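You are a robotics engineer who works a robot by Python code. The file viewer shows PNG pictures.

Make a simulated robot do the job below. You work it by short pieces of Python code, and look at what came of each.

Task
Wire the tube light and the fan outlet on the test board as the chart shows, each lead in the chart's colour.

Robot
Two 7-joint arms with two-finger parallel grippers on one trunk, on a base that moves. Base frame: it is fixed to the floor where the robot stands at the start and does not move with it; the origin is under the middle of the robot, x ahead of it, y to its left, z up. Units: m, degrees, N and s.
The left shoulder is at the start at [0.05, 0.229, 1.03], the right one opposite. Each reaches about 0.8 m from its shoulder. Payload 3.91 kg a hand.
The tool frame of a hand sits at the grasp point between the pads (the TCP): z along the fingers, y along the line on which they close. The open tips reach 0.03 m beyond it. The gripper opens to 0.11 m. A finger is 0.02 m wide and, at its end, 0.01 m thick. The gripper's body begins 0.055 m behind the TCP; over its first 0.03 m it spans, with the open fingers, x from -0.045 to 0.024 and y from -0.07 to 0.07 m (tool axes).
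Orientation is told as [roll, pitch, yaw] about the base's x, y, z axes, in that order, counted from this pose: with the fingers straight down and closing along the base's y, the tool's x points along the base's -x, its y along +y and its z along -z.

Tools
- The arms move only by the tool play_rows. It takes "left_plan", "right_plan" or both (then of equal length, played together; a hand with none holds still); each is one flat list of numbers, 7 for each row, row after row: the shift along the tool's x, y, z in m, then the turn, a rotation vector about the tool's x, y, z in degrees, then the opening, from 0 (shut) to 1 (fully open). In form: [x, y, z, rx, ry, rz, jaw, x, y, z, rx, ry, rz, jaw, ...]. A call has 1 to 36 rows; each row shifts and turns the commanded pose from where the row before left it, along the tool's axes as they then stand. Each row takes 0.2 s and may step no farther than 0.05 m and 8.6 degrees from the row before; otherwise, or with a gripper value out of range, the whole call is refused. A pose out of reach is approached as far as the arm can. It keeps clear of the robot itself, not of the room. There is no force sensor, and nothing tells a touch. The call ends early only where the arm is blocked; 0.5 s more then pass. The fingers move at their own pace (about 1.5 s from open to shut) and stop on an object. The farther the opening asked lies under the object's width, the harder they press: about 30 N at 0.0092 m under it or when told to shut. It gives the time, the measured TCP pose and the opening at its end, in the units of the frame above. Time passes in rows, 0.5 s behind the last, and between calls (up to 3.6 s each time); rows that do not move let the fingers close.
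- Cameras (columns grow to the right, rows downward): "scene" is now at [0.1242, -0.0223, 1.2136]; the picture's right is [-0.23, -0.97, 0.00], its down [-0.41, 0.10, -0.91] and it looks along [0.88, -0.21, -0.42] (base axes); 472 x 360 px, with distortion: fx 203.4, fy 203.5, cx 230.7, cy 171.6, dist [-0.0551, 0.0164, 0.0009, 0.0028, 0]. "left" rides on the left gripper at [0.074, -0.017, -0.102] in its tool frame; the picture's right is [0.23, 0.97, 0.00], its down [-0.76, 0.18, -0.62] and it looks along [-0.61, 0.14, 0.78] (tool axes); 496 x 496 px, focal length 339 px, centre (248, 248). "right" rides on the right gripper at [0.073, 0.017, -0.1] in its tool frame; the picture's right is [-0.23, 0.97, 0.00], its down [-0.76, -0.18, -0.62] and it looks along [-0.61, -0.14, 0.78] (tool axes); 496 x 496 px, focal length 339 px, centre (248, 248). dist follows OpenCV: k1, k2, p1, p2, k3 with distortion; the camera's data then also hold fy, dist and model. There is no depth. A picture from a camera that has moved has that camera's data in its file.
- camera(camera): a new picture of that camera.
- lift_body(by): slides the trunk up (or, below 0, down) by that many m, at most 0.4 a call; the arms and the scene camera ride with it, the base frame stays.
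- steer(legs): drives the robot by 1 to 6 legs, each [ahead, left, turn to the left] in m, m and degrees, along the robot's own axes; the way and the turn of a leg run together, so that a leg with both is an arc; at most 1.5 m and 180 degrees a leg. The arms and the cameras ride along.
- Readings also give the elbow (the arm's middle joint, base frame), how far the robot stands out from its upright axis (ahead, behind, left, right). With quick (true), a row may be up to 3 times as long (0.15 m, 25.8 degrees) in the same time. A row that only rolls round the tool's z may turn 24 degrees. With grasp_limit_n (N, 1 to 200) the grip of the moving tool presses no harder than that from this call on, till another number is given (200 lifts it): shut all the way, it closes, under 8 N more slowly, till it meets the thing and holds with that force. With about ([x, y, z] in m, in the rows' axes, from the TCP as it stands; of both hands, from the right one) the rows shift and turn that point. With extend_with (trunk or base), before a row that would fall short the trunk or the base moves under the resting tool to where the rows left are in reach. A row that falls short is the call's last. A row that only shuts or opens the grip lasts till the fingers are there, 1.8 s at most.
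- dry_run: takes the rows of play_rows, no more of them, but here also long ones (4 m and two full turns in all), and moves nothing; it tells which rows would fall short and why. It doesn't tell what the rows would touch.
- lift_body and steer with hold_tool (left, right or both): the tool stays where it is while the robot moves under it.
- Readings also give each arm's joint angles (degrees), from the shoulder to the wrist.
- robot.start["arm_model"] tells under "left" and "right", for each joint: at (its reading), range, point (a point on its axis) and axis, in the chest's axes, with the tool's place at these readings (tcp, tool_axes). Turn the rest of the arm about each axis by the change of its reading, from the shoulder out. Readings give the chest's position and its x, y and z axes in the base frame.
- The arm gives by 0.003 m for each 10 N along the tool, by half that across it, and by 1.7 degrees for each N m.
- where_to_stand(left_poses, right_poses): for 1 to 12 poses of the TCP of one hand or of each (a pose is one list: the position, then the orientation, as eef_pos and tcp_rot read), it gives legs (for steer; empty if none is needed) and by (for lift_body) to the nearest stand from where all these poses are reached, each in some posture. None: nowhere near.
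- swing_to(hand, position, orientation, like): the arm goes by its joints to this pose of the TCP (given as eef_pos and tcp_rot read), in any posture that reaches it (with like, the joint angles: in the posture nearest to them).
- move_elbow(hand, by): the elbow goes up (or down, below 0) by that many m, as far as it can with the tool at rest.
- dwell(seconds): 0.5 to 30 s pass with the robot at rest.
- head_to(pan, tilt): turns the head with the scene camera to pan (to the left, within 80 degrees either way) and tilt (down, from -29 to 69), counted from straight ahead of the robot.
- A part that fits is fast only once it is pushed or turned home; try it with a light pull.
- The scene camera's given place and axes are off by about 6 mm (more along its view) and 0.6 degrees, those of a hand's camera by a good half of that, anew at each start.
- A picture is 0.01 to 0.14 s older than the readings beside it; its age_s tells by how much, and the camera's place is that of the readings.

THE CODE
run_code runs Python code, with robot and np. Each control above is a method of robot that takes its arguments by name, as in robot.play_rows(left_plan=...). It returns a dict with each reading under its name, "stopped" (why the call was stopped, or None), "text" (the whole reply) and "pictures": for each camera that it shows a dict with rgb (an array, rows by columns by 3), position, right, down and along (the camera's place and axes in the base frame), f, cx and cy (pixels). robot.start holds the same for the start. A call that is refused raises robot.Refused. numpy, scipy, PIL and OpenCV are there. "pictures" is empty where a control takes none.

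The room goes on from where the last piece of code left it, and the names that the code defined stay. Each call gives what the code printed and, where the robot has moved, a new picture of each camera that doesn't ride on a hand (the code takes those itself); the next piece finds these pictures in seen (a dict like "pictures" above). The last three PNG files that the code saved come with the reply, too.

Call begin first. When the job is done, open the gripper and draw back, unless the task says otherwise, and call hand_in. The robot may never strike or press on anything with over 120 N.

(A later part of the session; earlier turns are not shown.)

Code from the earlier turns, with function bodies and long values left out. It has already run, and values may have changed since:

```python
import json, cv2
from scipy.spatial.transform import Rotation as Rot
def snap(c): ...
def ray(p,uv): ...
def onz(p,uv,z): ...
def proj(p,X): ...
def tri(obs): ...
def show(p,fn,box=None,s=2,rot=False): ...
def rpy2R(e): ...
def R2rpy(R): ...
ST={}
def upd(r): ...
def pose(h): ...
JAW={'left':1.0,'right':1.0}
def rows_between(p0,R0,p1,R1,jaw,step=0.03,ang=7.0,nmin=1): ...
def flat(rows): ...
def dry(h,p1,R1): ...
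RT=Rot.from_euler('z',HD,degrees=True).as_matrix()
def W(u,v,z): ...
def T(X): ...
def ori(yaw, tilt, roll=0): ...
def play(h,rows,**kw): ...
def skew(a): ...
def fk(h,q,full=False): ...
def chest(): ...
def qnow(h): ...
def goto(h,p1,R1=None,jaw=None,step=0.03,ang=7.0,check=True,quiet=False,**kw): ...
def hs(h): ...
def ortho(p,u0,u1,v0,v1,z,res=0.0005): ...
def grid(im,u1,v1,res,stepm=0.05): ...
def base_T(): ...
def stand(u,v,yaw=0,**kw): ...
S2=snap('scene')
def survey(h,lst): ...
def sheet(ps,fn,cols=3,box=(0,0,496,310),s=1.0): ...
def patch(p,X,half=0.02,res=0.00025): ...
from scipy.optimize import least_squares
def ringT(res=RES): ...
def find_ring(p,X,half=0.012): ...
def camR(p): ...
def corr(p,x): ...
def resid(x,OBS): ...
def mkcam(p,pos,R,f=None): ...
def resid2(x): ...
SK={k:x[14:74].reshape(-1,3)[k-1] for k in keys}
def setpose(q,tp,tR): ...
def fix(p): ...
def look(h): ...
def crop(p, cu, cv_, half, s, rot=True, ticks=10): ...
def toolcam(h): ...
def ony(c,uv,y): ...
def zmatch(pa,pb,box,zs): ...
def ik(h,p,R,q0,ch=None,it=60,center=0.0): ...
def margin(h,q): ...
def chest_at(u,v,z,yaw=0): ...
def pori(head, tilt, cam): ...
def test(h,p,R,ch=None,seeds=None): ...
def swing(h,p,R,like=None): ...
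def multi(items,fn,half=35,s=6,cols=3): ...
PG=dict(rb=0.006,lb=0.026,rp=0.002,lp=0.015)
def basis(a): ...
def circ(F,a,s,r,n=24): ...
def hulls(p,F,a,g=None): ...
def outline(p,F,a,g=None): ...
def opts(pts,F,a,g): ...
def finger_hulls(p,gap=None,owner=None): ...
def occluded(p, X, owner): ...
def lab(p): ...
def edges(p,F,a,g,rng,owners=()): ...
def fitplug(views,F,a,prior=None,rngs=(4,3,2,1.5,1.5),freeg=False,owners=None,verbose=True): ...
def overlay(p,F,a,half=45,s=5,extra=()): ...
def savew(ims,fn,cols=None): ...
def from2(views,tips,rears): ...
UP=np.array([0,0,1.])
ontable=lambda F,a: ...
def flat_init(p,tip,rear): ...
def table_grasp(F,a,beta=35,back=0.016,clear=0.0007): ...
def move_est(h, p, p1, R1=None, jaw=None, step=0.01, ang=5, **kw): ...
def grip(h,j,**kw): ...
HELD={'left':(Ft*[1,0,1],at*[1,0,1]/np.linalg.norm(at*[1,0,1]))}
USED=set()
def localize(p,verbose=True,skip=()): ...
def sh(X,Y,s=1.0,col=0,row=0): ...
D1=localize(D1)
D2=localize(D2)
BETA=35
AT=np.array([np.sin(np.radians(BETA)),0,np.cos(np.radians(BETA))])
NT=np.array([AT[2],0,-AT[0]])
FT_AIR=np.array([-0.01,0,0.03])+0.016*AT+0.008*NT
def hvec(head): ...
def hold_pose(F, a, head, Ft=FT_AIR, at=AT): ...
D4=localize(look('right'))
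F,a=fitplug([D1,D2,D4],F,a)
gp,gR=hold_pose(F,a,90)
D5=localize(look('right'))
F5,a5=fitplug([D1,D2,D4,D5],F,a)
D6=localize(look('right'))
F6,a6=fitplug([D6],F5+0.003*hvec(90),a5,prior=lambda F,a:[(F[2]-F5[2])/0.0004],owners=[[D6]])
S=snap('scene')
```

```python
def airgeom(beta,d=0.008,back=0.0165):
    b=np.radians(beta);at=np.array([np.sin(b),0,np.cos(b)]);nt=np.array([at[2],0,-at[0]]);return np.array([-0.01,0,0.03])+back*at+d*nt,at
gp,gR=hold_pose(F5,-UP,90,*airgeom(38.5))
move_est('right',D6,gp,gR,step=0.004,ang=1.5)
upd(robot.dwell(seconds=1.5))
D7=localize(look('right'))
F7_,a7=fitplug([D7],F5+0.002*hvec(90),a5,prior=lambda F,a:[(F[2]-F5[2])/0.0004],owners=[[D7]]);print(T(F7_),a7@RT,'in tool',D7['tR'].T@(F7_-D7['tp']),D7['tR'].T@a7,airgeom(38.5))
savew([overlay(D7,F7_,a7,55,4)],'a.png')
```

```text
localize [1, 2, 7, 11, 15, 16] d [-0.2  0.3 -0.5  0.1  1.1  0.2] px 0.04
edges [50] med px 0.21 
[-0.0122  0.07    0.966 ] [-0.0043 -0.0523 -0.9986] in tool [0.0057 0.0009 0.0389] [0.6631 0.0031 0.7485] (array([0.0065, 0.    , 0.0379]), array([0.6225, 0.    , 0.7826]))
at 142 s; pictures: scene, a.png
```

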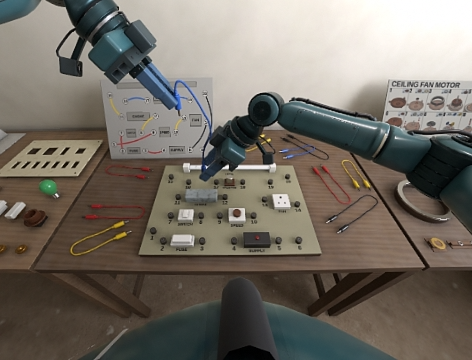

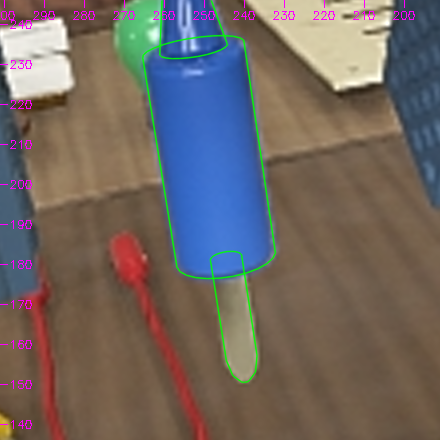

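```python
grip('right',0.0)
HELD['right']=(D7['tR'].T@(F7_-D7['tp'])*[1,0,1],np.array([np.sin(np.radians(39.5)),0,np.cos(np.radians(39.5))]))
def goto2(L,Rr,step=0.02,ang=5,check=True):
    tg={'left':L,'right':Rr};n=max(len(rows_between(*pose(h),*tg[h],0,step,ang)) for h in tg)
    rows={h:rows_between(*pose(h),*tg[h],JAW[h],step,ang,nmin=n) for h in tg}
    for i in range(0,n,36):
        kw={h+'_plan':flat(rows[h][i:i+36]) for h in tg}
        if check:
            t=robot.dry_run(**kw)['text']
            if not t.startswith('every row'): raise RuntimeError('dry run: '+t)
        r=upd(robot.play_rows(**kw))
        if r['stopped']: print('STOPPED',r['stopped']);break
    for h in tg: print(h,T(pose(h)[0]),'err',np.round((pose(h)[0]-tg[h][0])*1e3,1),ST[h+'_finger_gap'],ST[h+'_joint angles'])
def at_(h,X,head): return hold_pose(np.array(X),-UP,head,*HELD[h])
goto2(at_('left',W(0.02,0.17,1.0),-75),at_('right',W(0.0,0.03,0.98),70))
S=snap('scene');show(S,'b.png',box=(100,60,340,240),s=3.5)
E1=localize(look('right'));E2=localize(look('left'));sheet([E1,E2],'a.png',cols=2,s=1.4)
```

```text
right gap 0.0103
left [0.0138 0.1913 1.0341] err [-0.5  0.3  0.2] 0.0101 [92.6, 55.9, -94.2, 94.8, 114.2, -60.1, -42.6]
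right [-0.0061  0.0122  1.0129] err [ 1.2  1.  -0.7] 0.0103 [81.1, 30.3, -84.7, 98.5, 84.8, -52.5, -3.3]
localize [1, 2, 7, 11, 16, 17] d [ 0.1 -0.6  0.3 -0.1  0.7 -0.4] px 0.05
localize [12, 16, 17] d [ 1.2  0.1  0.8 -0.8 -0.4  1. ] px 0.08
at 146 s; pictures: scene, b.png, a.png
```

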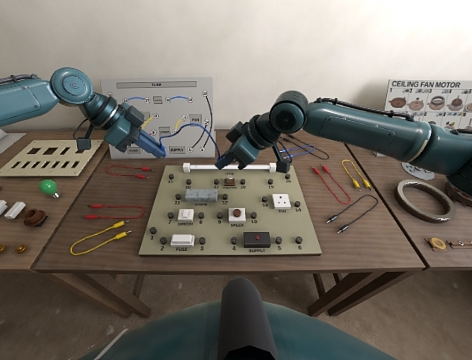

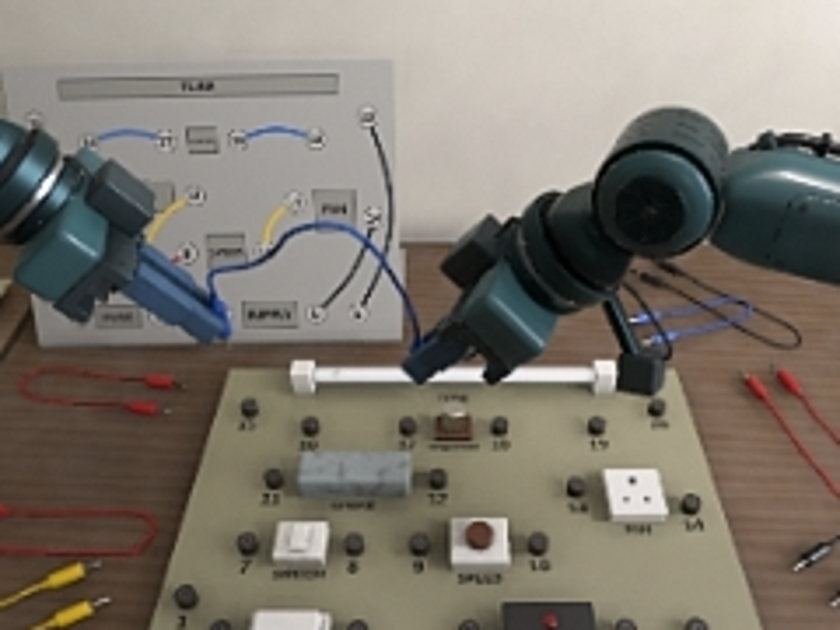

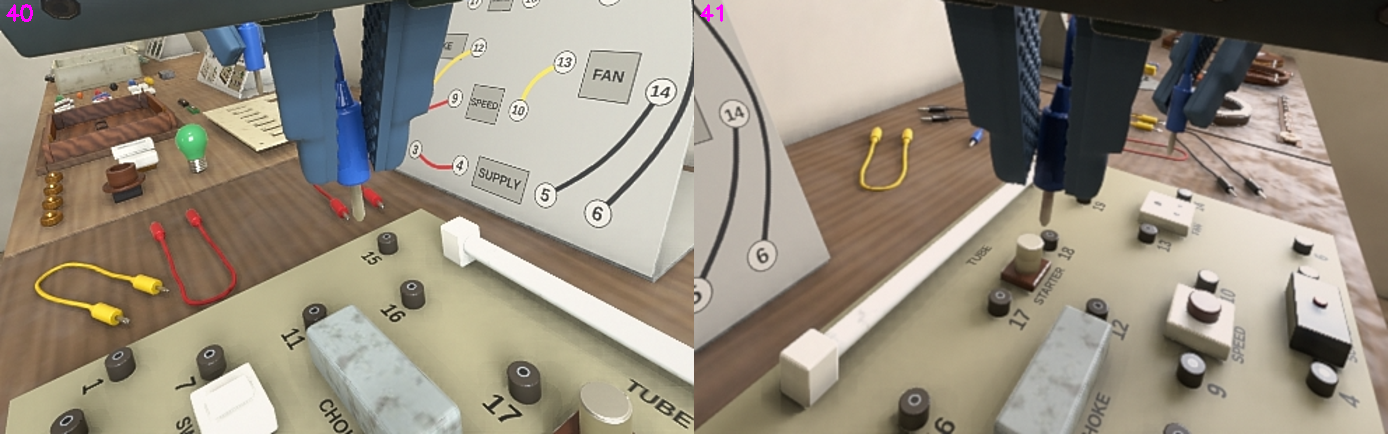

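```python
def other(h): return 'right' if h=='left' else 'left'
def fitheld(h,own,oth=None,ysig=0.0005,asig=0.15,update=True,rngs=(3,2,1.5,1.5)):
    Ft,at=HELD[h];F=own['tp']+own['tR']@Ft;a=own['tR']@at;y=own['tR'][:,1];F0_,a0_=F.copy(),a.copy()
    vs=[own]+([oth] if oth is not None else [])
    pr=lambda F,a:np.concatenate([[(F-own['tp'])@y/ysig,a@y/0.01],(F-F0_)/0.003,(a-a0_)/asig])
    F,a=fitplug(vs,F,a,prior=pr,owners=[vs]*len(vs),rngs=rngs)
    Fn,an=own['tR'].T@(F-own['tp']),own['tR'].T@a
    print(h,'held',np.round(Fn*1e3,1),'beta %.1f side %.1f'%(np.degrees(np.arctan2(an[0],an[2])),np.degrees(an[1])),'tip',np.round((Fn+PG['lp']*an)*1e3,1),'was',np.round((Ft+PG['lp']*at)*1e3,1))
    if update: HELD[h]=(Fn,an)
    return F,a
FL,aL=fitheld('left',E2,E1);FR,aR=fitheld('right',E1,E2)
savew([overlay(E2,FL,aL,45,4),overlay(E1,FL,aL,30,6),overlay(E1,FR,aR,45,4),overlay(E2,FR,aR,30,6)],'a.png')
```

```text
edges [32, 42] med px 0.19 
left held [ 2.1 -0.1 39.3] beta 36.6 side 0.7 tip [11.6  0.1 52.2] was [10.8  0.  53.4]
edges [32, 40] med px 0.27 
right held [ 6.7  0.2 36.3] beta 39.2 side -0.4 tip [16.8  0.1 48.7] was [15.9  0.  51.2]
at 146 s; pictures: a.png
```

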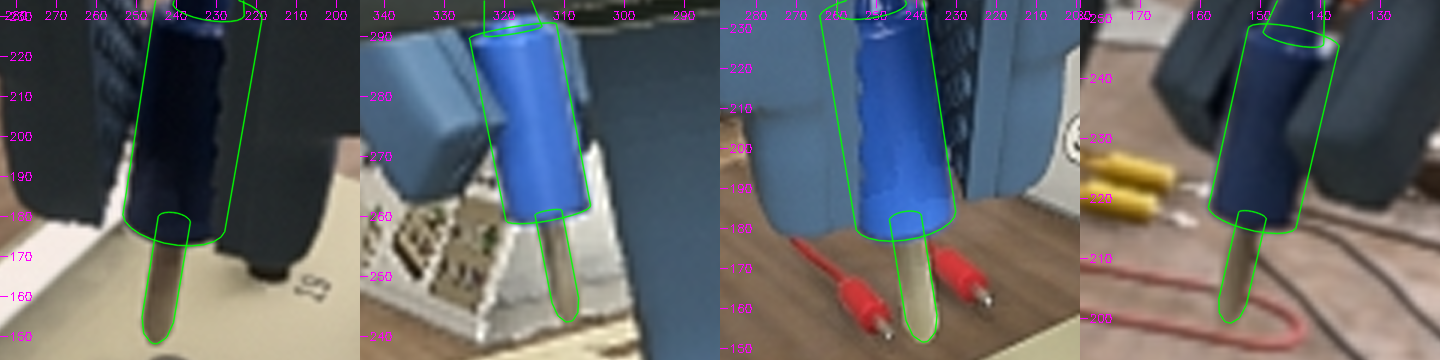

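```python
def above(k,dz): return SK[k]+UP*(PG['lp']+dz)
goto2(at_('left',above(16,0.05),-60),at_('right',W(0.07,0.02,0.91),50))
goto2(at_('left',above(16,0.008),-60),at_('right',W(0.07,0.02,0.89),50),step=0.01)
def measure(h,k,fn='a.png',useother=True):
    upd(robot.dwell(seconds=0.5))
    own=localize(look(h));oth=localize(look(other(h))) if useother else None
    F,a=fitheld(h,own,oth)
    tip=F+PG['lp']*a;print('tip - socket (mm, T)',np.round((tip-SK[k])@RT*1e3,2),'axis tilt',np.round(np.degrees(a@RT)[:2],1))
    ims=[overlay(own,F+0.012*a,a,0,1) if False else ovl(own,F,a,k,45,4.5)]
    if oth is not None: ims.append(ovl(oth,F,a,k,27,7.5))
    savew(ims,fn);return own,oth,F,a
def ovl(p,F,a,k,half,s):
    c=proj(p,0.5*(F+SK[k]))[0];im,f=crop(p,round(c[0]),round(c[1]),half,s)
    for H in hulls(p,F,a)[:2]: cv2.polylines(im,[np.round(f(H[:,0])*8).astype(np.int32)],True,(0,255,0),1,cv2.LINE_AA,3)
    cv2.polylines(im,[np.round(f(proj(p,circ(SK[k],UP,0,0.008)))*8).astype(np.int32)],True,(255,0,255),1,cv2.LINE_AA,3)
    return im
own,oth,F,a=measure('left',16)
sheet([own,oth],'b.png',cols=2,s=1.2)
```

```text
left [0.082  0.1636 0.9283] err [ 2.2  0.9 -0.9] 0.0101 [83.0, 43.2, -100.1, 80.0, 107.7, -42.2, -33.2]
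right [0.0596 0.0066 0.9441] err [0.7 0.4 1.7] 0.0103 [76.1, 24.3, -89.3, 86.8, 66.3, -46.4, 17.8]
left [0.0799 0.1606 0.8878] err [-0.6 -1.4  0.6] 0.0101 [77.7, 41.7, -99.5, 77.4, 106.7, -38.2, -35.4]
right [0.0597 0.0035 0.9215] err [ 0.  -2.7 -0.9] 0.0103 [73.6, 24.1, -89.7, 85.1, 65.8, -44.2, 16.6]
localize [15, 16, 17] d [ 0.9 -0.7  0.4 -0.  -0.3 -0. ] px 0.02
localize [12, 16, 17, 18] d [-0.5  0.5 -0.   0.5  0.9  0.1] px 0.05
edges [32, 38] med px 0.23 
left held [ 2.4 -0.1 38.9] beta 36.7 side 0.6 tip [11.9  0.1 51.8] was [11.6  0.1 52.2]
tip - socket (mm, T) [-1.08 -1.19  8.36] axis tilt [ 0.1 -0.1]
at 149 s; pictures: scene, a.png, b.png
```

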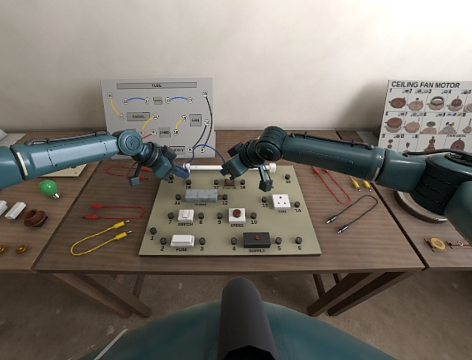

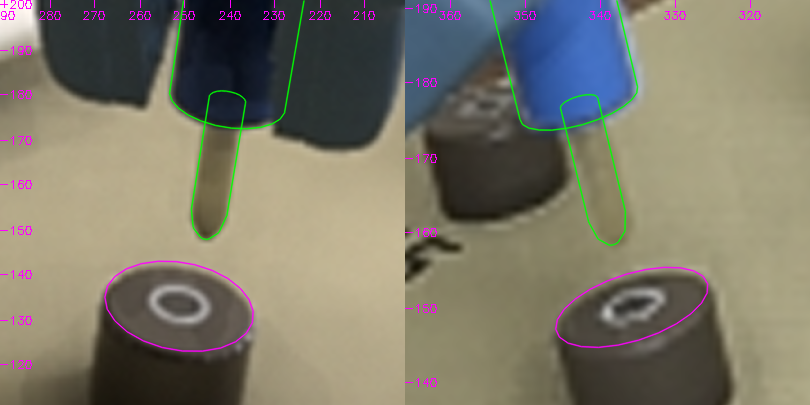

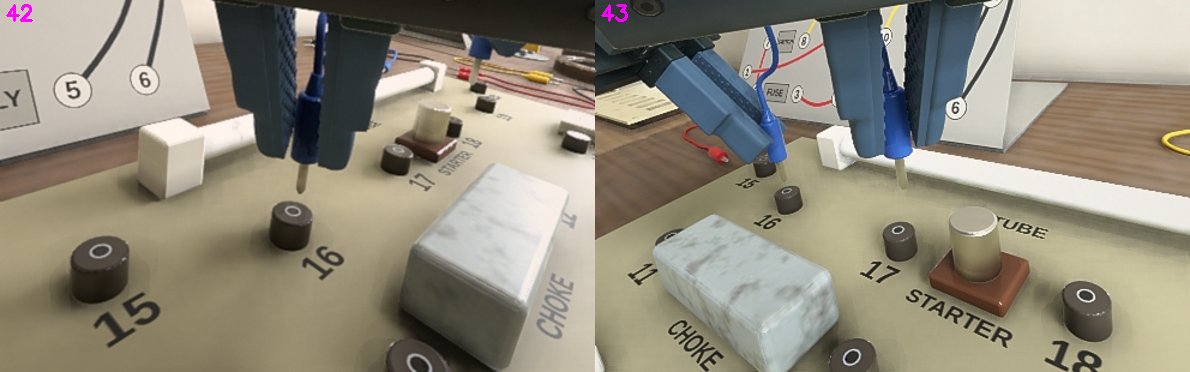

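```python
def shift(h,d,n=None,tR=None,**kw):
    R=pose(h)[1] if tR is None else tR;d=np.array(d,float);n=n or max(1,int(np.ceil(np.linalg.norm(d)/0.003)))
    return play(h,[list(R.T@d/n)+[0,0,0,JAW[h]]]*n,**kw)
def to_dz(h,k,F,a,dz):
    shift(h,SK[k]+dz*UP-(F+PG['lp']*a))
to_dz('left',16,F,a,0.002)
own,oth,F,a=measure('left',16)
```

```text
localize [11, 15, 16, 17] d [ 0.5 -0.7 -0.1  0.3 -1.  -0.3] px 0.06
localize [12, 16, 17, 18] d [-0.5  0.5 -0.   0.4  0.9  0.1] px 0.05
edges [29, 41] med px 0.24 
left held [ 2.2 -0.1 39.2] beta 36.4 side 0.6 tip [11.7  0.1 52. ] was [11.9  0.1 51.8]
tip - socket (mm, T) [0.52 0.49 2.52] axis tilt [ 0.3 -0.3]
at 151 s; pictures: scene, a.png
```

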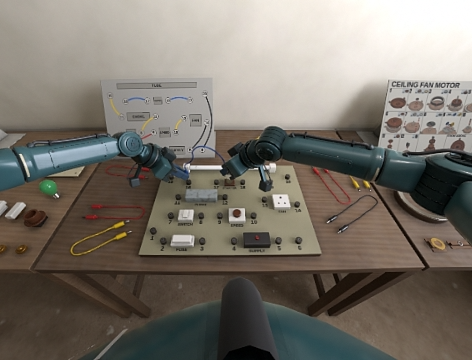

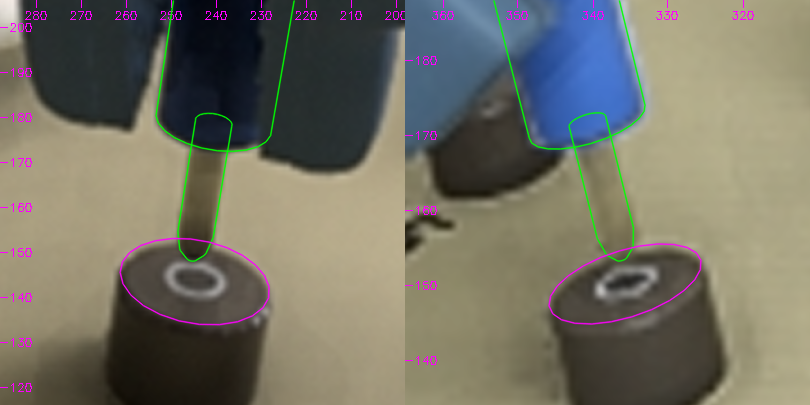

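```python
e=SK[16]-(F+PG['lp']*a);shift('left',[e[0]*0.8,e[1]*0.8,-0.001]);z0=pose('left')[0].copy()
shift('left',[0,0,-0.0065],n=4);print((pose('left')[0]-z0)*1e3)
def peek(h,k,fn='a.png',useother=True):
    own=localize(look(h),skip=[k]);oth=localize(look(other(h)),skip=[k]) if useother else None
    F=own['tp']+own['tR']@HELD[h][0];a=own['tR']@HELD[h][1]
    print('F - socket (mm,T)',np.round((F-SK[k])@RT*1e3,2))
    ims=[ovl(own,F,a,k,45,4.5)]
    if oth is not None: ims.append(ovl(oth,F,a,k,27,7.5))
    savew(ims,fn);return own,oth,F,a
own,oth,F,a=peek('left',16)
```

```text
[-1.  -1.1 -7.7]
localize [11, 15, 17] d [ 0.1 -0.1  0.3  0.  -0.7 -0.1] px 0.03
localize [12, 17, 18] d [-0.5  0.6  0.   0.4  0.6 -0.4] px 0.04
F - socket (mm,T) [-0.26  0.28 11.36]
at 152 s; pictures: scene, a.png
```

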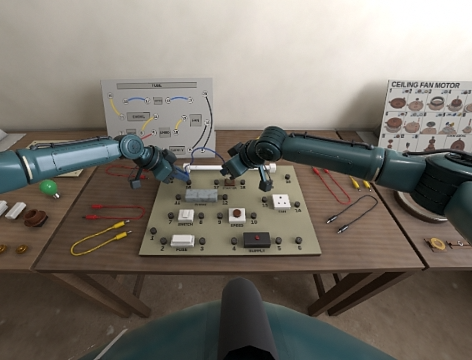

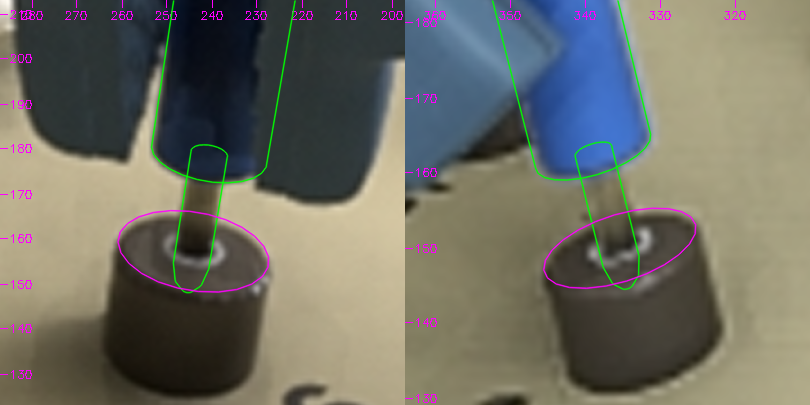

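```python
shift('left',[0,0,-0.006],n=3)
own,oth,F,a=peek('left',16,'a.png')
shift('left',[0,0,-0.006],n=3)
own,oth,F,a=peek('left',16,'b.png')
```

```text
localize [11, 15] d [-0.  -0.8  0.6  0.1 -1.  -0.9] px 0.05
localize [12, 17, 18] d [-0.4  0.5 -0.2  0.4  0.6 -0.3] px 0.04
F - socket (mm,T) [-0.24  0.22  6.76]
localize [11, 15] d [ 0.3 -2.1  0.4 -0.1 -0.2 -0.3] px 0.02
localize [12, 17, 18] d [-0.1  1.3  0.1  0.4  0.2  0.2] px 0.02
F - socket (mm,T) [-0.33  0.09  4.38]
at 154 s; pictures: scene, a.png, b.png
```

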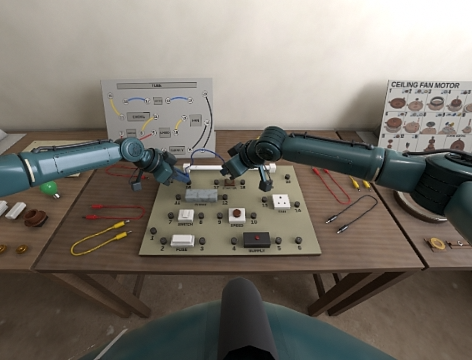

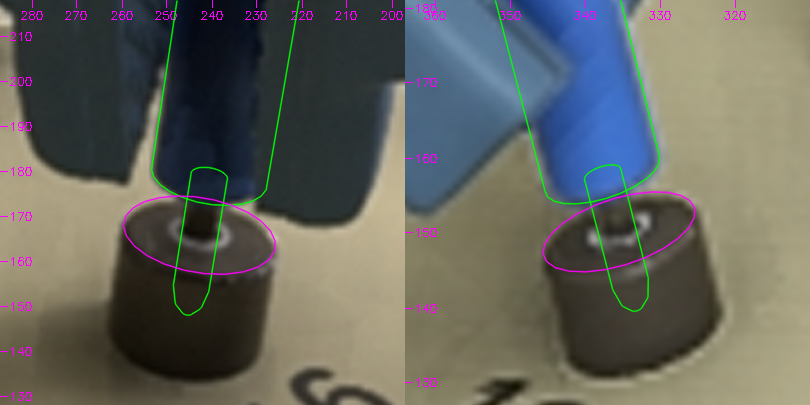

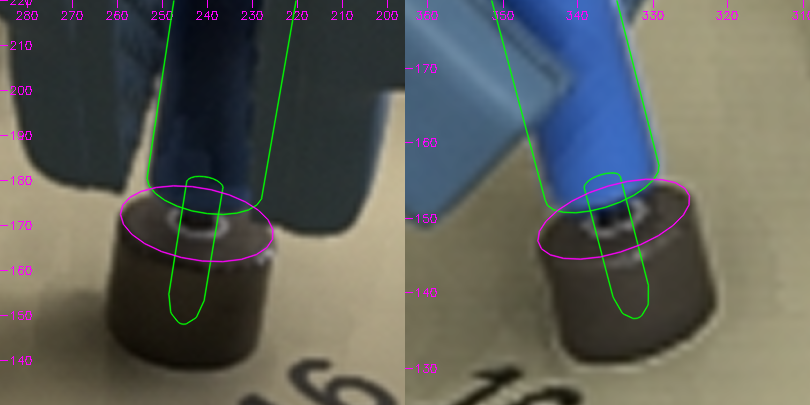

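```python
upd(robot.dwell(seconds=1.0))
own,oth,F,a=peek('left',16,'a.png')
shift('left',[0,0,-0.003],n=2)
own,oth,F,a=peek('left',16,'b.png')
S=snap('scene');show(S,'c.png',box=(100,110,300,220),s=5)
print(ST['text'])
```

```text
localize [11, 15] d [ 0.3 -2.   0.2 -0.1 -0.5 -0.5] px 0.03
localize [12, 17, 18] d [-0.1  1.3  0.1  0.5  0.3  0.2] px 0.03
F - socket (mm,T) [-0.32  0.1   4.1 ]
localize [11, 15] d [ 0.  -1.  -0.2 -0.  -0.8 -0.7] px 0.04
localize [12, 17, 18] d [-0.   1.2  0.1  0.4  0.3  0. ] px 0.02
F - socket (mm,T) [-0.25  0.03  0.83]
time: 155.6
left_eef_pos: [0.9074, -0.0178, 0.8641]
left_tcp_rot: [-0.3, -37.6, -74.2]
left_finger_gap: 0.0101
left_joint angles: [73.9, 40.8, -98.2, 74.8, 107.1, -36.3, -38.7]
left_elbow: [0.685, 0.299, 1.1239]
right_eef_pos: [0.8457, -0.1671, 0.9218]
right_tcp_rot: [1.0, -39.2, 34.8]
right_finger_gap: 0.0103
right_joint angles: [73.6, 24.1, -89.7, 85.1, 65.8, -44.2, 16.6]
right_elbow: [0.5333, -0.4419, 1.1144]
left joints allow a turn about the tool's z of: [130.0, -240.0]
trunk travel left (down, up): [-0.414, 0.089]
robot x, y, heading: [0.3011, -0.0308, -15.1]
stands out: [0.623, 0.295, 0.482, 0.398]
chest position: [0.3004, -0.0293, 1.1953]
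chest axes: [[0.9658, -0.2592, 0.0008], [0.2592, 0.9658, 0.0002], [-0.0008, 0.0, 1.0]]
head pan, tilt: [0.0, 45.0]
at 156 s; pictures: scene, a.png, b.png, c.png
```

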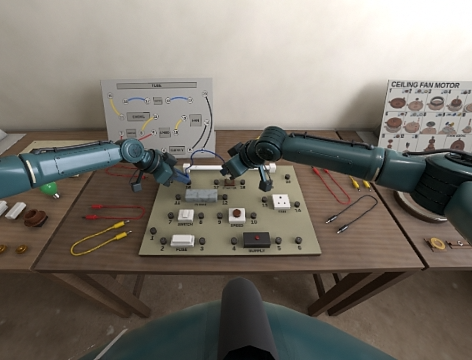

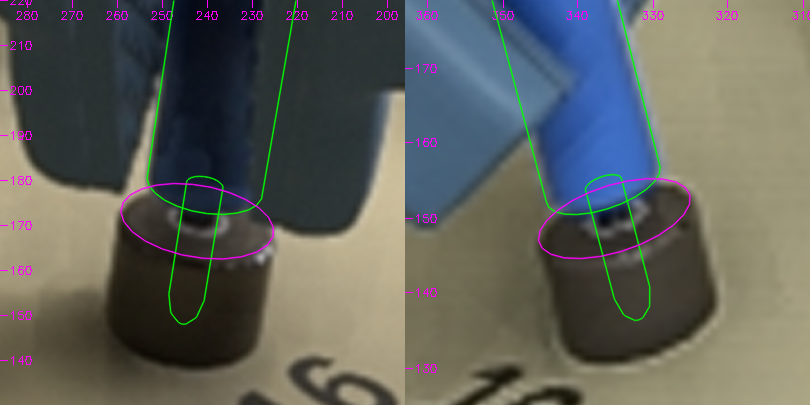

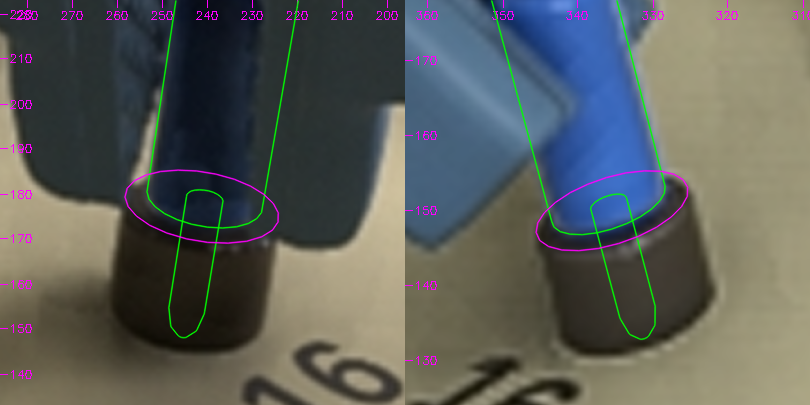

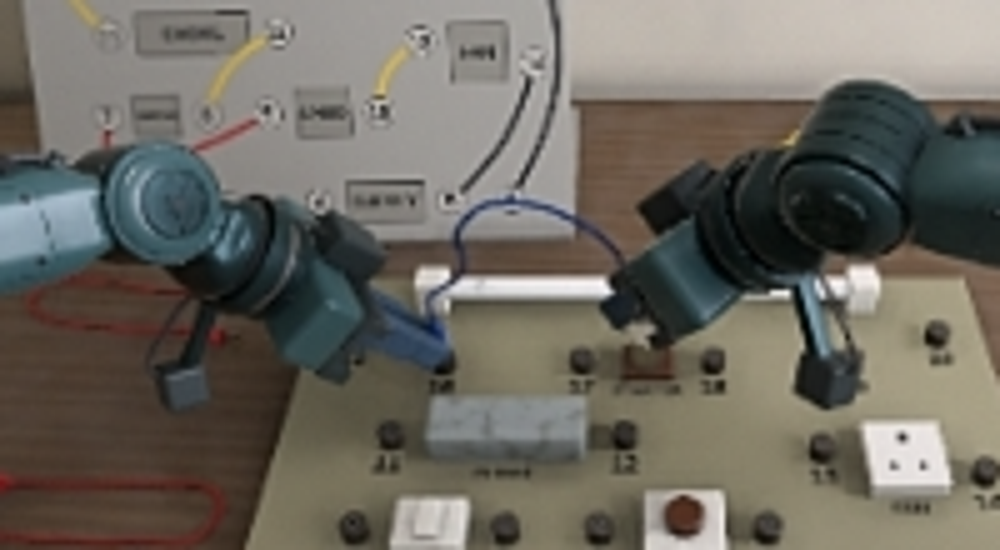

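```python
shift('left',[0,0,-0.0025],n=2)
own,oth,F,a=peek('left',16,'a.png')
for d in (0.004,0.002,0.001,0.001):
    shift('left',[0,0,d],n=2)
    own,oth,F,a=peek('left',16,'b.png')
```

```text
localize [11, 15] d [ 0.5 -0.6  0.1  0.  -0.5 -0.4] px 0.03
localize [12, 17, 18] d [-0.   1.2  0.1  0.4  0.3  0.2] px 0.03
F - socket (mm,T) [-0.27  0.03  0.12]
localize [11, 15] d [ 0.3 -0.6  0.5 -0.  -0.1 -0.1] px 0.01
localize [12, 17, 18] d [-0.1  1.2  0.   0.3  0.4  0.2] px 0.03
F - socket (mm,T) [-0.24 -0.04 -0.03]
localize [11, 15] d [ 0.8 -0.6  0.1  0.1 -1.3 -1. ] px 0.06
localize [12, 17, 18] d [0.  1.2 0.  0.4 0.3 0.1] px 0.03
F - socket (mm,T) [-0.23 -0.08 -0.06]
localize [11, 15] d [ 0.6 -0.1  0.4  0.2 -1.1 -0.8] px 0.04
localize [12, 17, 18] d [ 0.8 -0.1 -0.8  0.5  0.6 -0.6] px 0.06
F - socket (mm,T) [-0.25 -0.07  0.04]
localize [11, 15] d [ 0.   0.1  1.2  0.2 -0.4 -0.3] px 0.02
localize [12, 17, 18] d [ 0.9 -0.1 -0.8  0.5  0.6 -0.7] px 0.07
F - socket (mm,T) [-0.16 -0.12 -0.02]
at 159 s; pictures: scene, a.png, b.png
```

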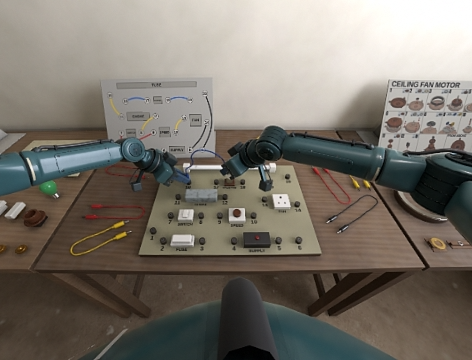

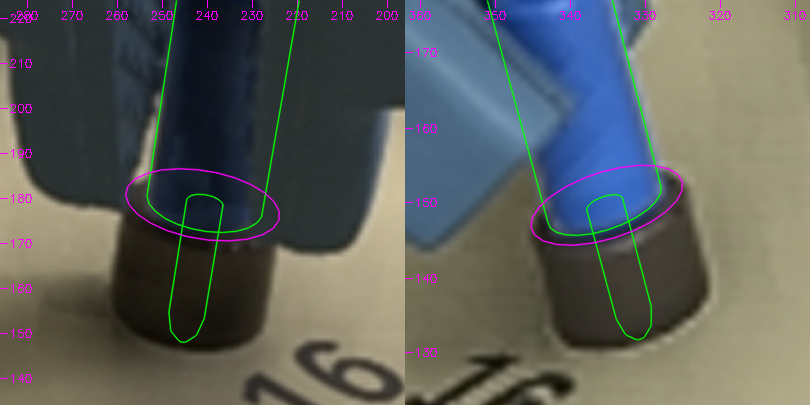

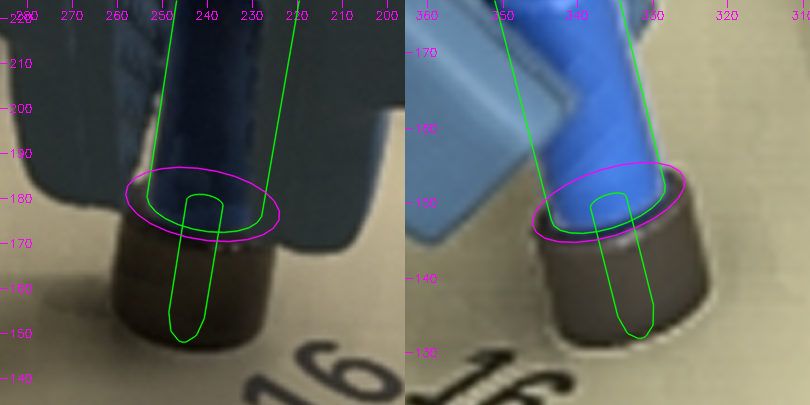

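```python
def release(h,k,head,op=0.2,back=0.035,up=0.02):
    grip(h,op);USED.add(k)
    shift(h,-back*hvec(head)+up*UP,n=5)
shift('left',[0,0,-0.0018],n=1)
release('left',16,-60)
goto('left',W(0.03,0.15,0.93),pori(-55,33,'low'),jaw=0.9,step=0.015)
goto('right',*at_('right',above(17,0.02),50),step=0.012)
goto('right',*at_('right',above(17,0.007),50),step=0.012)
own,oth,F,a=measure('right',17)
sheet([own,oth],'b.png',cols=2,s=1.2)
```

```text
left gap 0.0223
left T [0.0315 0.1529 0.9296] err [ 2.2  2.4 -0.4] rot 0.28 gap 0.0982 q [88.3, 47.4, -107.0, 96.0, 91.8, -39.3, -8.4]
right T [0.0811 0.0336 0.8967] err [-0.2 -0.4 -2.1] rot 0.23 gap 0.0103 q [71.6, 16.1, -89.9, 73.5, 66.7, -41.8, 12.4]
right T [0.081  0.0344 0.888 ] err [-0.1  0.4  2.2] rot 0.20 gap 0.0103 q [70.6, 15.7, -90.0, 72.4, 66.4, -40.8, 11.8]
localize [17, 18] d [-0.2  0.4 -0.4  0.2  0.  -0.1] px 0.01
localize [11, 12, 15, 17] d [ 0.4 -0.4 -0.1 -0.8  0.2 -0. ] px 0.05
edges [34, 26] med px 0.24 
right held [ 6.6  0.3 36.4] beta 39.0 side -0.2 tip [16.7  0.3 48.8] was [16.8  0.1 48.7]
tip - socket (mm, T) [-0.29  0.19  8.13] axis tilt [-0.1  0. ]
at 165 s; pictures: scene, a.png, b.png
```

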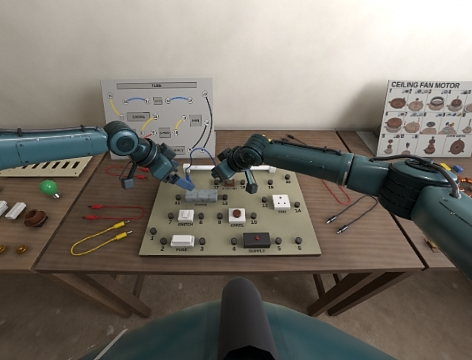

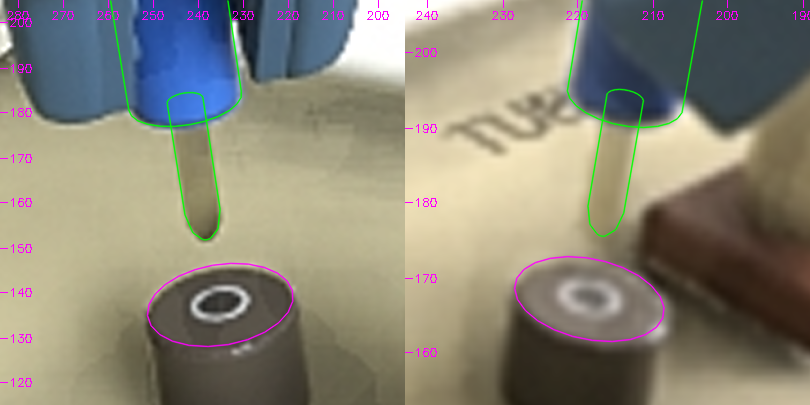

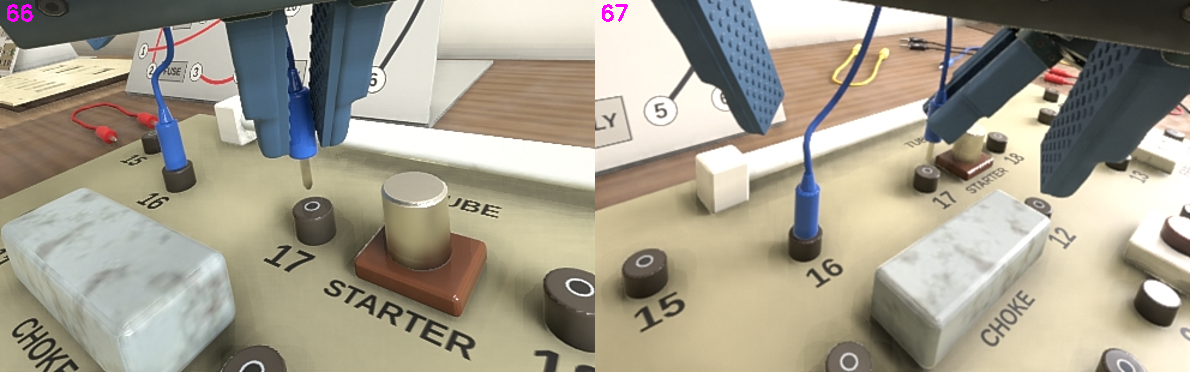

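```python
def fpos(h,k):
    own=localize(look(h),verbose=False,skip=[k]);return own,own['tp']+own['tR']@HELD[h][0]-SK[k]
def insert(h,k,F,a,useother=True):
    dz=0.0025
    for it in range(4):
        e=SK[k]+dz*UP-(F+PG['lp']*a)
        if it and np.linalg.norm(e[:2])<0.00045: break
        shift(h,e*[0.8,0.8,1])
        own,oth,F,a=measure(h,k,'a.png',useother)
    e=SK[k]+dz*UP-(F+PG['lp']*a)
    if np.linalg.norm(e[:2])>0.0009: print('NOT ALIGNED');return False
    cmd=(F-SK[k])[2]
    shift(h,[e[0]*0.6,e[1]*0.6,-0.001]);shift(h,[0,0,0.0115-(cmd-0.001)],n=4);cmd=0.0115
    own,d=fpos(h,k);print('entered: F',np.round(d@RT*1e3,1))
    if d[2]>cmd+0.0022 or np.linalg.norm(d[:2])>0.0015:
        print('DID NOT ENTER');peek(h,k,'b.png',useother);return False
    F,a=fitheld(h,own,None,update=False,asig=0.02,rngs=(2,1.5)) 
    for st in (0.006,0.005,0.003,0.002,0.0015,0.0015):
        shift(h,[0,0,-st],n=max(2,int(st/0.002)));cmd-=st
        last=d[2];own,d=fpos(h,k);print('  cmd %.1f F'%(cmd*1e3),np.round(d@RT*1e3,1))
        if d[2]<0.0006 and (last-d[2])<0.0009: break
    seat=d[2]
    shift(h,[0,0,seat-cmd+0.0015],n=4);own,d=fpos(h,k);print('  light pull: F',np.round(d@RT*1e3,1))
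    shift(h,[0,0,-0.0025],n=1)
    peek(h,k,'b.png',useother)
    return bool(abs(d[2])<0.0012)
ok=insert('right',17,F,a);print(ok)
```

```text
localize [12, 17] d [0.3 1.  0.1 0.1 0.2 0.3] px 0.04
localize [11, 12, 15, 17] d [ 0.4 -0.4 -0.1 -0.5  0.4 -0.1] px 0.05
edges [34, 26] med px 0.22 
right held [ 6.8  0.3 35.9] beta 39.6 side -0.2 tip [17.   0.3 48.2] was [16.7  0.3 48.8]
tip - socket (mm, T) [0.06 0.8  2.02] axis tilt [-0.5 -0.4]
localize [12, 17, 18] d [0.1 0.4 0.8 0.5 0.4 0.1] px 0.06
localize [11, 12, 15, 17] d [ 0.4 -0.3 -0.1 -0.7  0.3 -0.1] px 0.04
edges [34, 26] med px 0.17 
right held [ 6.7  0.3 36.1] beta 39.5 side -0.1 tip [16.9  0.3 48.5] was [17.   0.3 48.2]
tip - socket (mm, T) [ 0.8  -0.51  1.92] axis tilt [-0.5 -0.3]
localize [12, 17, 18] d [ 0.3  0.7 -0.4  0.8  0.1  0.3] px 0.05
localize [11, 12, 15, 17] d [ 0.4 -0.3 -0.1 -0.8  0.2  0. ] px 0.05
edges [32, 26] med px 0.19 
right held [ 6.6  0.3 36.1] beta 39.0 side -0.2 tip [16.7  0.3 48.5] was [16.9  0.3 48.5]
tip - socket (mm, T) [ 0.98 -0.43  3.02] axis tilt [-0.1  0.1]
localize [12, 17, 18] d [ 0.3  0.8 -0.   0.4  0.9  0.4] px 0.1
localize [11, 12, 15, 17] d [ 0.4 -0.3 -0.1 -0.7  0.3 -0. ] px 0.05
edges [33, 27] med px 0.18 
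right held [ 6.6  0.3 36.1] beta 39.1 side -0.3 tip [16.7  0.3 48.6] was [16.7  0.3 48.5]
tip - socket (mm, T) [-0.37 -0.11  1.94] axis tilt [-0.2 -0. ]
entered: F [-0.3 -0.4 13. ]
edges [32] med px 0.13 
right held [ 4.9 -0.2 39.9] beta 39.0 side -0.2 tip [15.  -0.2 52.4] was [16.7  0.3 48.6]
  cmd 5.5 F [-0.3 -0.3  8.2]
  cmd 0.5 F [-0.2 -0.4  5.2]
  cmd -2.5 F [-0.2 -0.4  4.4]
  cmd -4.5 F [-0.3 -0.3  0.4]
  cmd -6.0 F [-0.3 -0.3  0.3]
  light pull: F [-0.3 -0.3  0.1]
localize [12, 18] d [ 1.3  0.8 -0.1  1.6  0.7 -1. ] px 0.06
localize [12, 15] d [ 0.5 -0.7  0.3 -0.7  0.   0.6] px 0.03
F - socket (mm,T) [-0.26 -0.26  0.25]
True
at 177 s; pictures: scene, a.png, b.png
```

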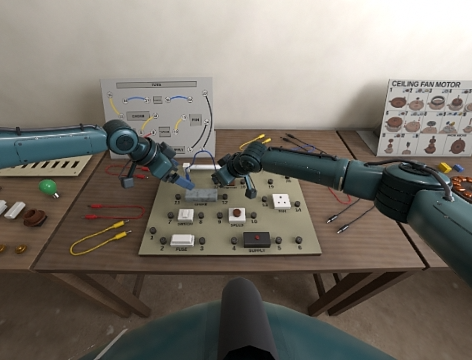

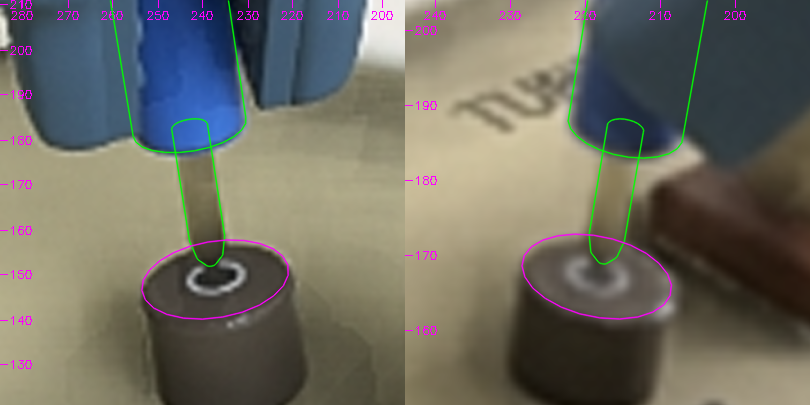

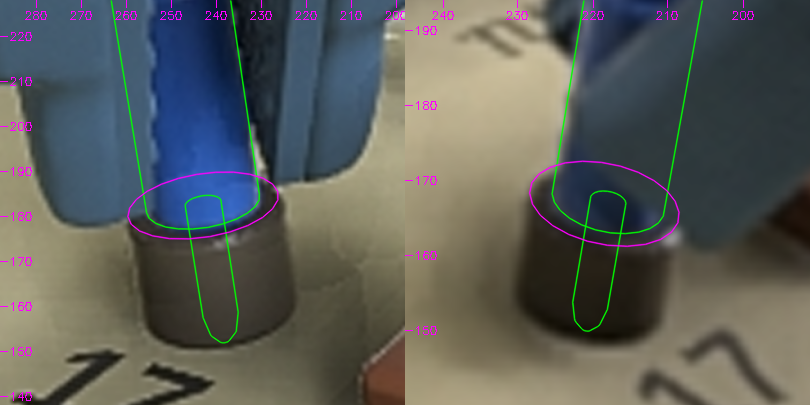

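```python
release('right',17,50)
goto('right',W(-0.02,-0.08,0.96),pori(50,35,'low'),jaw=0.9,step=0.02)
goto('left',W(-0.03,0.2,0.98),pori(-55,33,'low'),step=0.02)
V1=localize(look('right'));V2=localize(look('left'))
sheet([V1,V2],'a.png',cols=2,s=1.3)
S=snap('scene');show(S,'c.png',box=(120,110,340,260),s=4.5)
```

```text
right gap 0.0214
right T [-0.021  -0.0797  0.9594] err [-0.9  0.5 -0.6] rot 0.26 gap 0.0989 q [77.0, 43.6, -89.3, 110.9, 65.8, -52.5, 22.1]
left T [-0.0339  0.1988  0.9831] err [-4.  -0.2  3.1] rot 0.43 gap 0.0982 q [94.4, 63.8, -105.5, 113.6, 90.6, -46.1, -6.7]
localize [7, 8, 9, 12, 13, 18, 19] d [ 0.2  0.6  0.2  0.2 -0.1 -0.2] px 0.04
localize [8, 9, 11, 12, 15] d [ 0.1  0.   0.3 -0.4 -0.3 -0. ] px 0.04
at 182 s; pictures: scene, a.png, c.png
```

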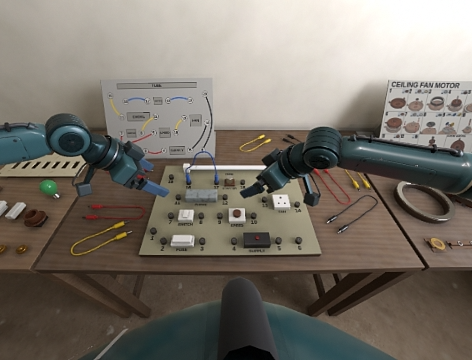

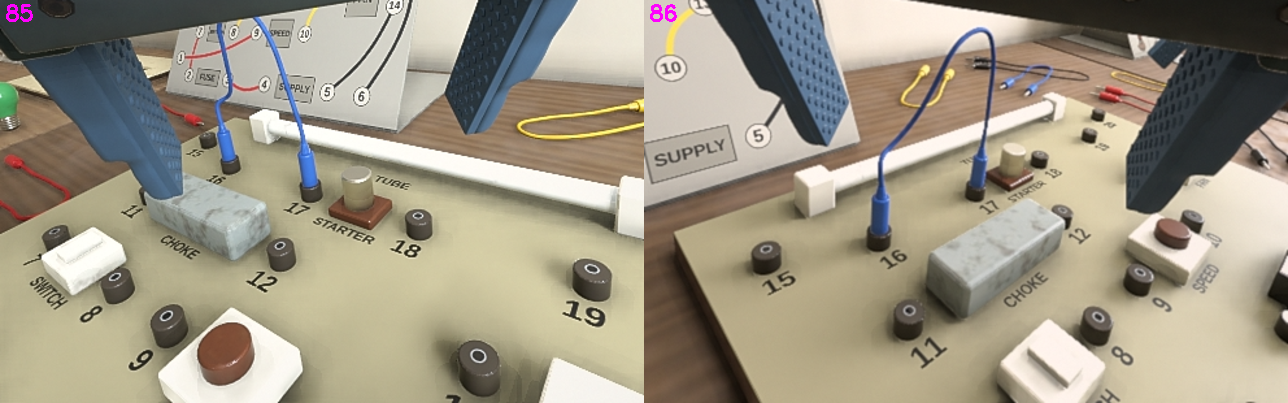

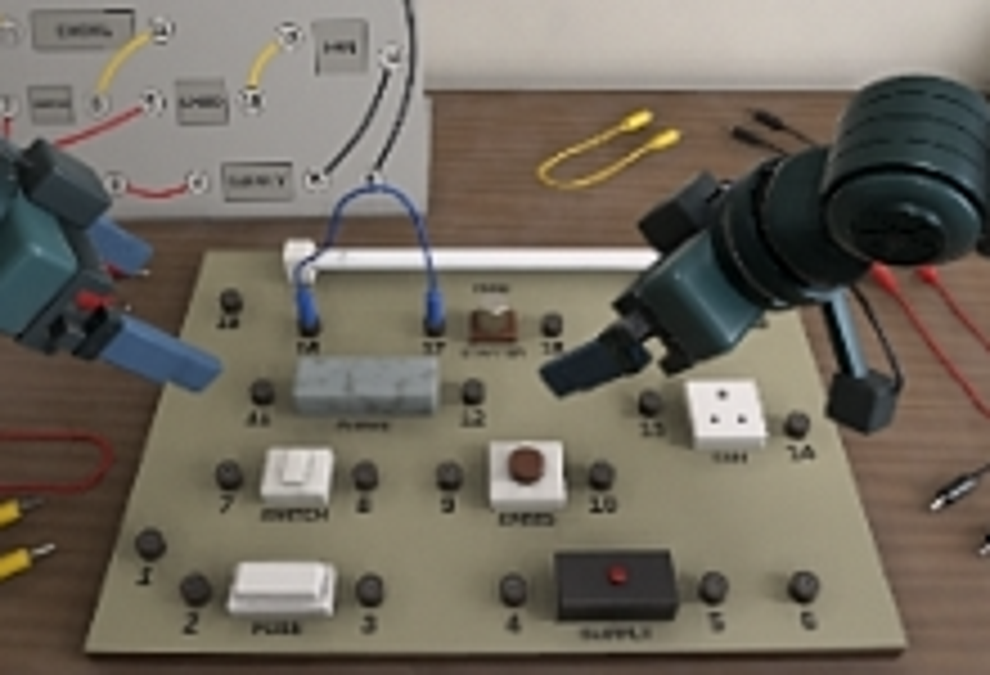

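```python
def plist(p,R): return [float(v) for v in p]+[float(v) for v in R2rpy(R)]
gp,gR=table_grasp(W(0.25,-0.228,0.806),hvec(105))
print(robot.where_to_stand(right_poses=[plist(gp,gR)])['text'])
print(robot.where_to_stand(right_poses=[plist(W(0.253,-0.24,0.83),pori(105,0,'top'))])['text'])
goto('left',W(-0.1,0.3,1.08),pori(-90,25,'low'))
goto('right',W(-0.1,-0.25,1.05),pori(90,25,'low'))
goto('right',W(-0.2,-0.33,1.0),pori(125,30,'low'))
V=look('right');show(V,'a.png',box=(0,0,496,330),s=2,rot=True)
```

```text
legs: [[0.15, -0.15, 0.0], [0.0, 0.0, 15.0]]
by: -0.2
legs: [[0.15, 0.0, 0.0], [0.0, 0.0, 15.0]]
by: -0.2
left T [-0.0977  0.3017  1.079 ] err [ 2.7  1.  -1. ] rot 0.15 gap 0.0982 q [103.0, 76.4, -94.8, 108.0, 116.6, -83.0, -58.0]
right T [-0.0991 -0.2523  1.0533] err [ 0.3 -2.5  3.3] rot 0.63 gap 0.0989 q [83.1, 70.7, -77.4, 113.3, 108.9, -79.3, -49.1]
right T [-0.2018 -0.3262  0.9977] err [-0.8  4.1 -2.3] rot 0.36 gap 0.0989 q [71.5, 85.7, -77.4, 116.7, 116.0, -88.5, -96.0]
at 187 s; pictures: scene, a.png
```

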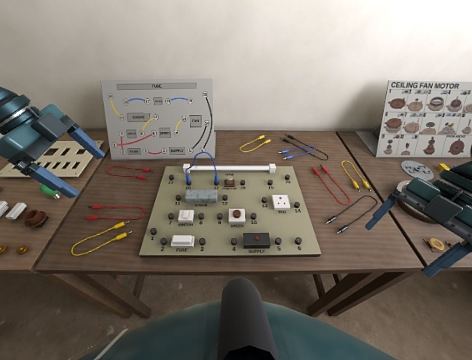

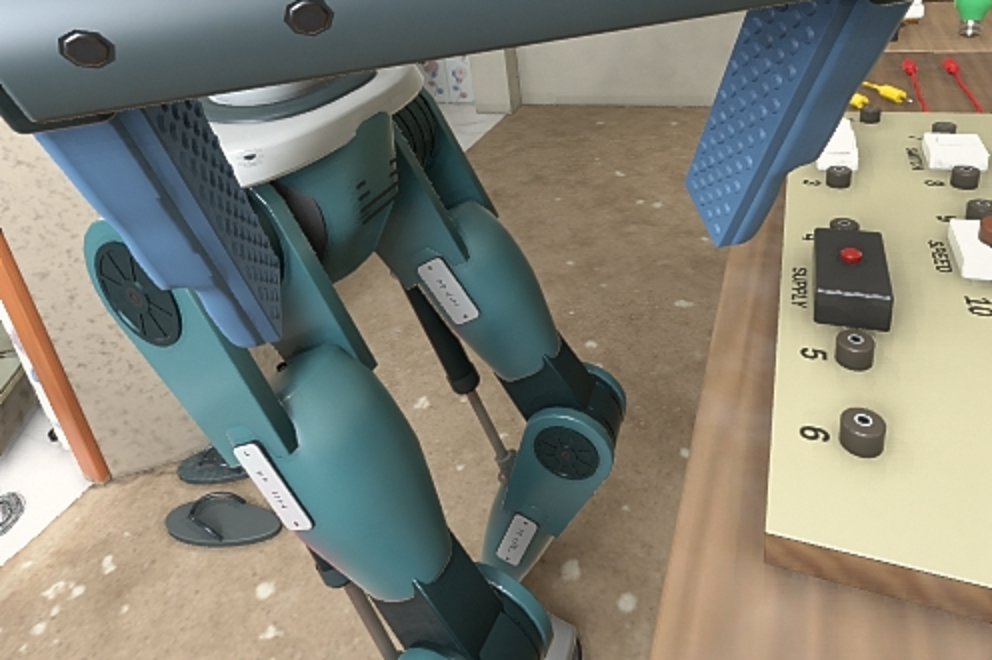

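```python
def onv(p,uv,v):
    o,d=ray(p,uv);o=T(o);d=d@RT;return o+d*(v-o[1])/d[1]
c2=lambda X,Y:(495.5-X/2,329.5-Y/2)
for nm,(X,Y),v in [('pelvis',(390,108),-0.03),('pelvis L',(424,75),0.08),('crotch',(396,180),0),('R thigh top',(345,345),-0.13),('R thigh mid',(415,440),-0.13),('L thigh',(500,215),0.13),('L thigh mid',(545,300),0.13),('L knee',(625,400),0.13),('R knee',(550,630),-0.13)]:
    print(nm,onv(V,c2(X,Y),v))
print('table edge',T(onz(V,c2(680,500),0.8)),T(onz(V,c2(725,250),0.8)))
print(base_T())
```

```text
pelvis [-0.4329 -0.03    0.9067]
pelvis L [-0.4665  0.08    0.8999]
crotch [-0.4617  0.      0.8313]
R thigh top [-0.4391 -0.13    0.762 ]
R thigh mid [-0.3954 -0.13    0.6855]
L thigh [-0.4335  0.13    0.7335]
L thigh mid [-0.3931  0.13    0.6344]
L knee [-0.3115  0.13    0.5178]
R knee [-0.3062 -0.13    0.5195]
table edge [-0.1878 -0.2216  0.8   ] [-0.1939 -0.0079  0.8   ]
(array([-0.5031, -0.0035]), -0.40000000000000036)
at 187 s; pictures: none, as the robot has not moved
```

```python
tg={'yel':table_grasp(W(0.368,-0.175,0.806),hvec(-55)),'blue':table_grasp(W(0.25,-0.228,0.806),hvec(105)),'black':table_grasp(W(0.379,-0.237,0.806),hvec(47))}
for st in [(-0.38,0.05,1.15,20),(-0.38,-0.17,1.15,22),(-0.38,-0.22,1.15,-20)]:
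    print('stand',st)
    for nm in tg:
        for h in ('left','right'):
            if h=='left' and nm!='yel': continue
            print(' ',nm,h);test(h,*tg[nm],chest_at(*st))
```

```text
stand (-0.38, 0.05, 1.15, 20)
  yel left
    none
  yel right
    [  78.   28. -115.   49. -134.   77.  118.] margin 30 elbow [ 0.05 -0.17  1.08]
    [ 67.  30. -88.  49.  25. -83. -70.] margin 32 elbow [ 0.03 -0.19  1.04]
  blue right
    none
  black right
    [ 56.  58. -75.  35. -25.  47. -90.] margin 33 elbow [-0.02 -0.33  1.05]
    [ 39.  47. -13.  35.  99. -59. 102.] margin 33 elbow [-0.04 -0.31  1.  ]
stand (-0.38, -0.17, 1.15, 22)
  yel left
    none
  yel right
    none
  blue right
    [  62.   43.  -78.   38.  -40.   78. -107.] margin 36 elbow [ 0.02 -0.47  1.04]
    [ 50.  38. -39.  38. 108. -87.  79.] margin 28 elbow [ 0.01 -0.45  1.  ]
  black right
    [ 62.  52. -86.  63. -55.  17. -49.] margin 61 elbow [ 0.01 -0.51  1.06]
    [  87.   46. -134.   63. -137.  -14.   60.] margin 13 elbow [ 0.04 -0.48  1.13]
    [  73.   52. -105.   63.  -24.   12.  -70.] margin 42 elbow [ 0.02 -0.5   1.08]
    [ 57.  52. -76.  63. 114. -20. 137.] margin 35 elbow [ 0.   -0.51  1.04]
stand (-0.38, -0.22, 1.15, -20)
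  yel left
    [ 61.  46. -80.  56. -50.  26. -62.] margin 54 elbow [0.01 0.11 1.04]
    [  87.   39. -138.   56. -144.  -23.   67.] margin 9 elbow [0.04 0.07 1.12]
    [ 49.  42. -52.  56. 103. -35. 127.] margin 45 elbow [-0.01  0.1   1.  ]
  yel right
    none
  blue right
    none
  black right
    none
at 187 s; pictures: none, as the robot has not moved
```

```python
print('chart foot',T(onz(S2,(537/2.5,393/2.5),0.8)),T(onz(S2,(275/2.5,398/2.5),0.8)))
goto('right',W(-0.12,-0.27,1.12),pori(90,10,'low'))
stand(-0.39,0.05,20)
upd(robot.head_to(pan=-25,tilt=45))
gp,gR=tg['yel']
goto('right',W(0.2,-0.15,1.05),pori(-70,25,'top'))
goto('right',gp+0.09*UP,gR,jaw=0.6)
G=look('right');show(G,'a.png',box=(0,0,496,330),s=1.6,rot=True)
```

```text
chart foot [0.2417 0.0584 0.8   ] [0.2342 0.4937 0.8   ]
right T [-0.1176 -0.2713  1.1205] err [ 2.  -1.9  0.5] rot 0.43 gap 0.0989 q [92.3, 66.8, -71.3, 115.2, 106.4, -100.4, -38.1]
stand (array([-0.3887,  0.0514]), 21.0) None chest [-0.3903  0.0514  1.1972]
right T [ 0.1988 -0.1507  1.048 ] err [-1.3 -0.4 -2. ] rot 0.22 gap 0.0989 q [89.1, 58.5, -85.3, 95.8, 69.5, -109.0, -55.8]
right T [ 0.3502 -0.1469  0.9171] err [ 2. -1.  1.] rot 0.22 gap 0.0661 q [77.5, 33.1, -100.8, 53.8, 37.1, -83.9, -69.3]
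at 196 s; pictures: scene, a.png
```

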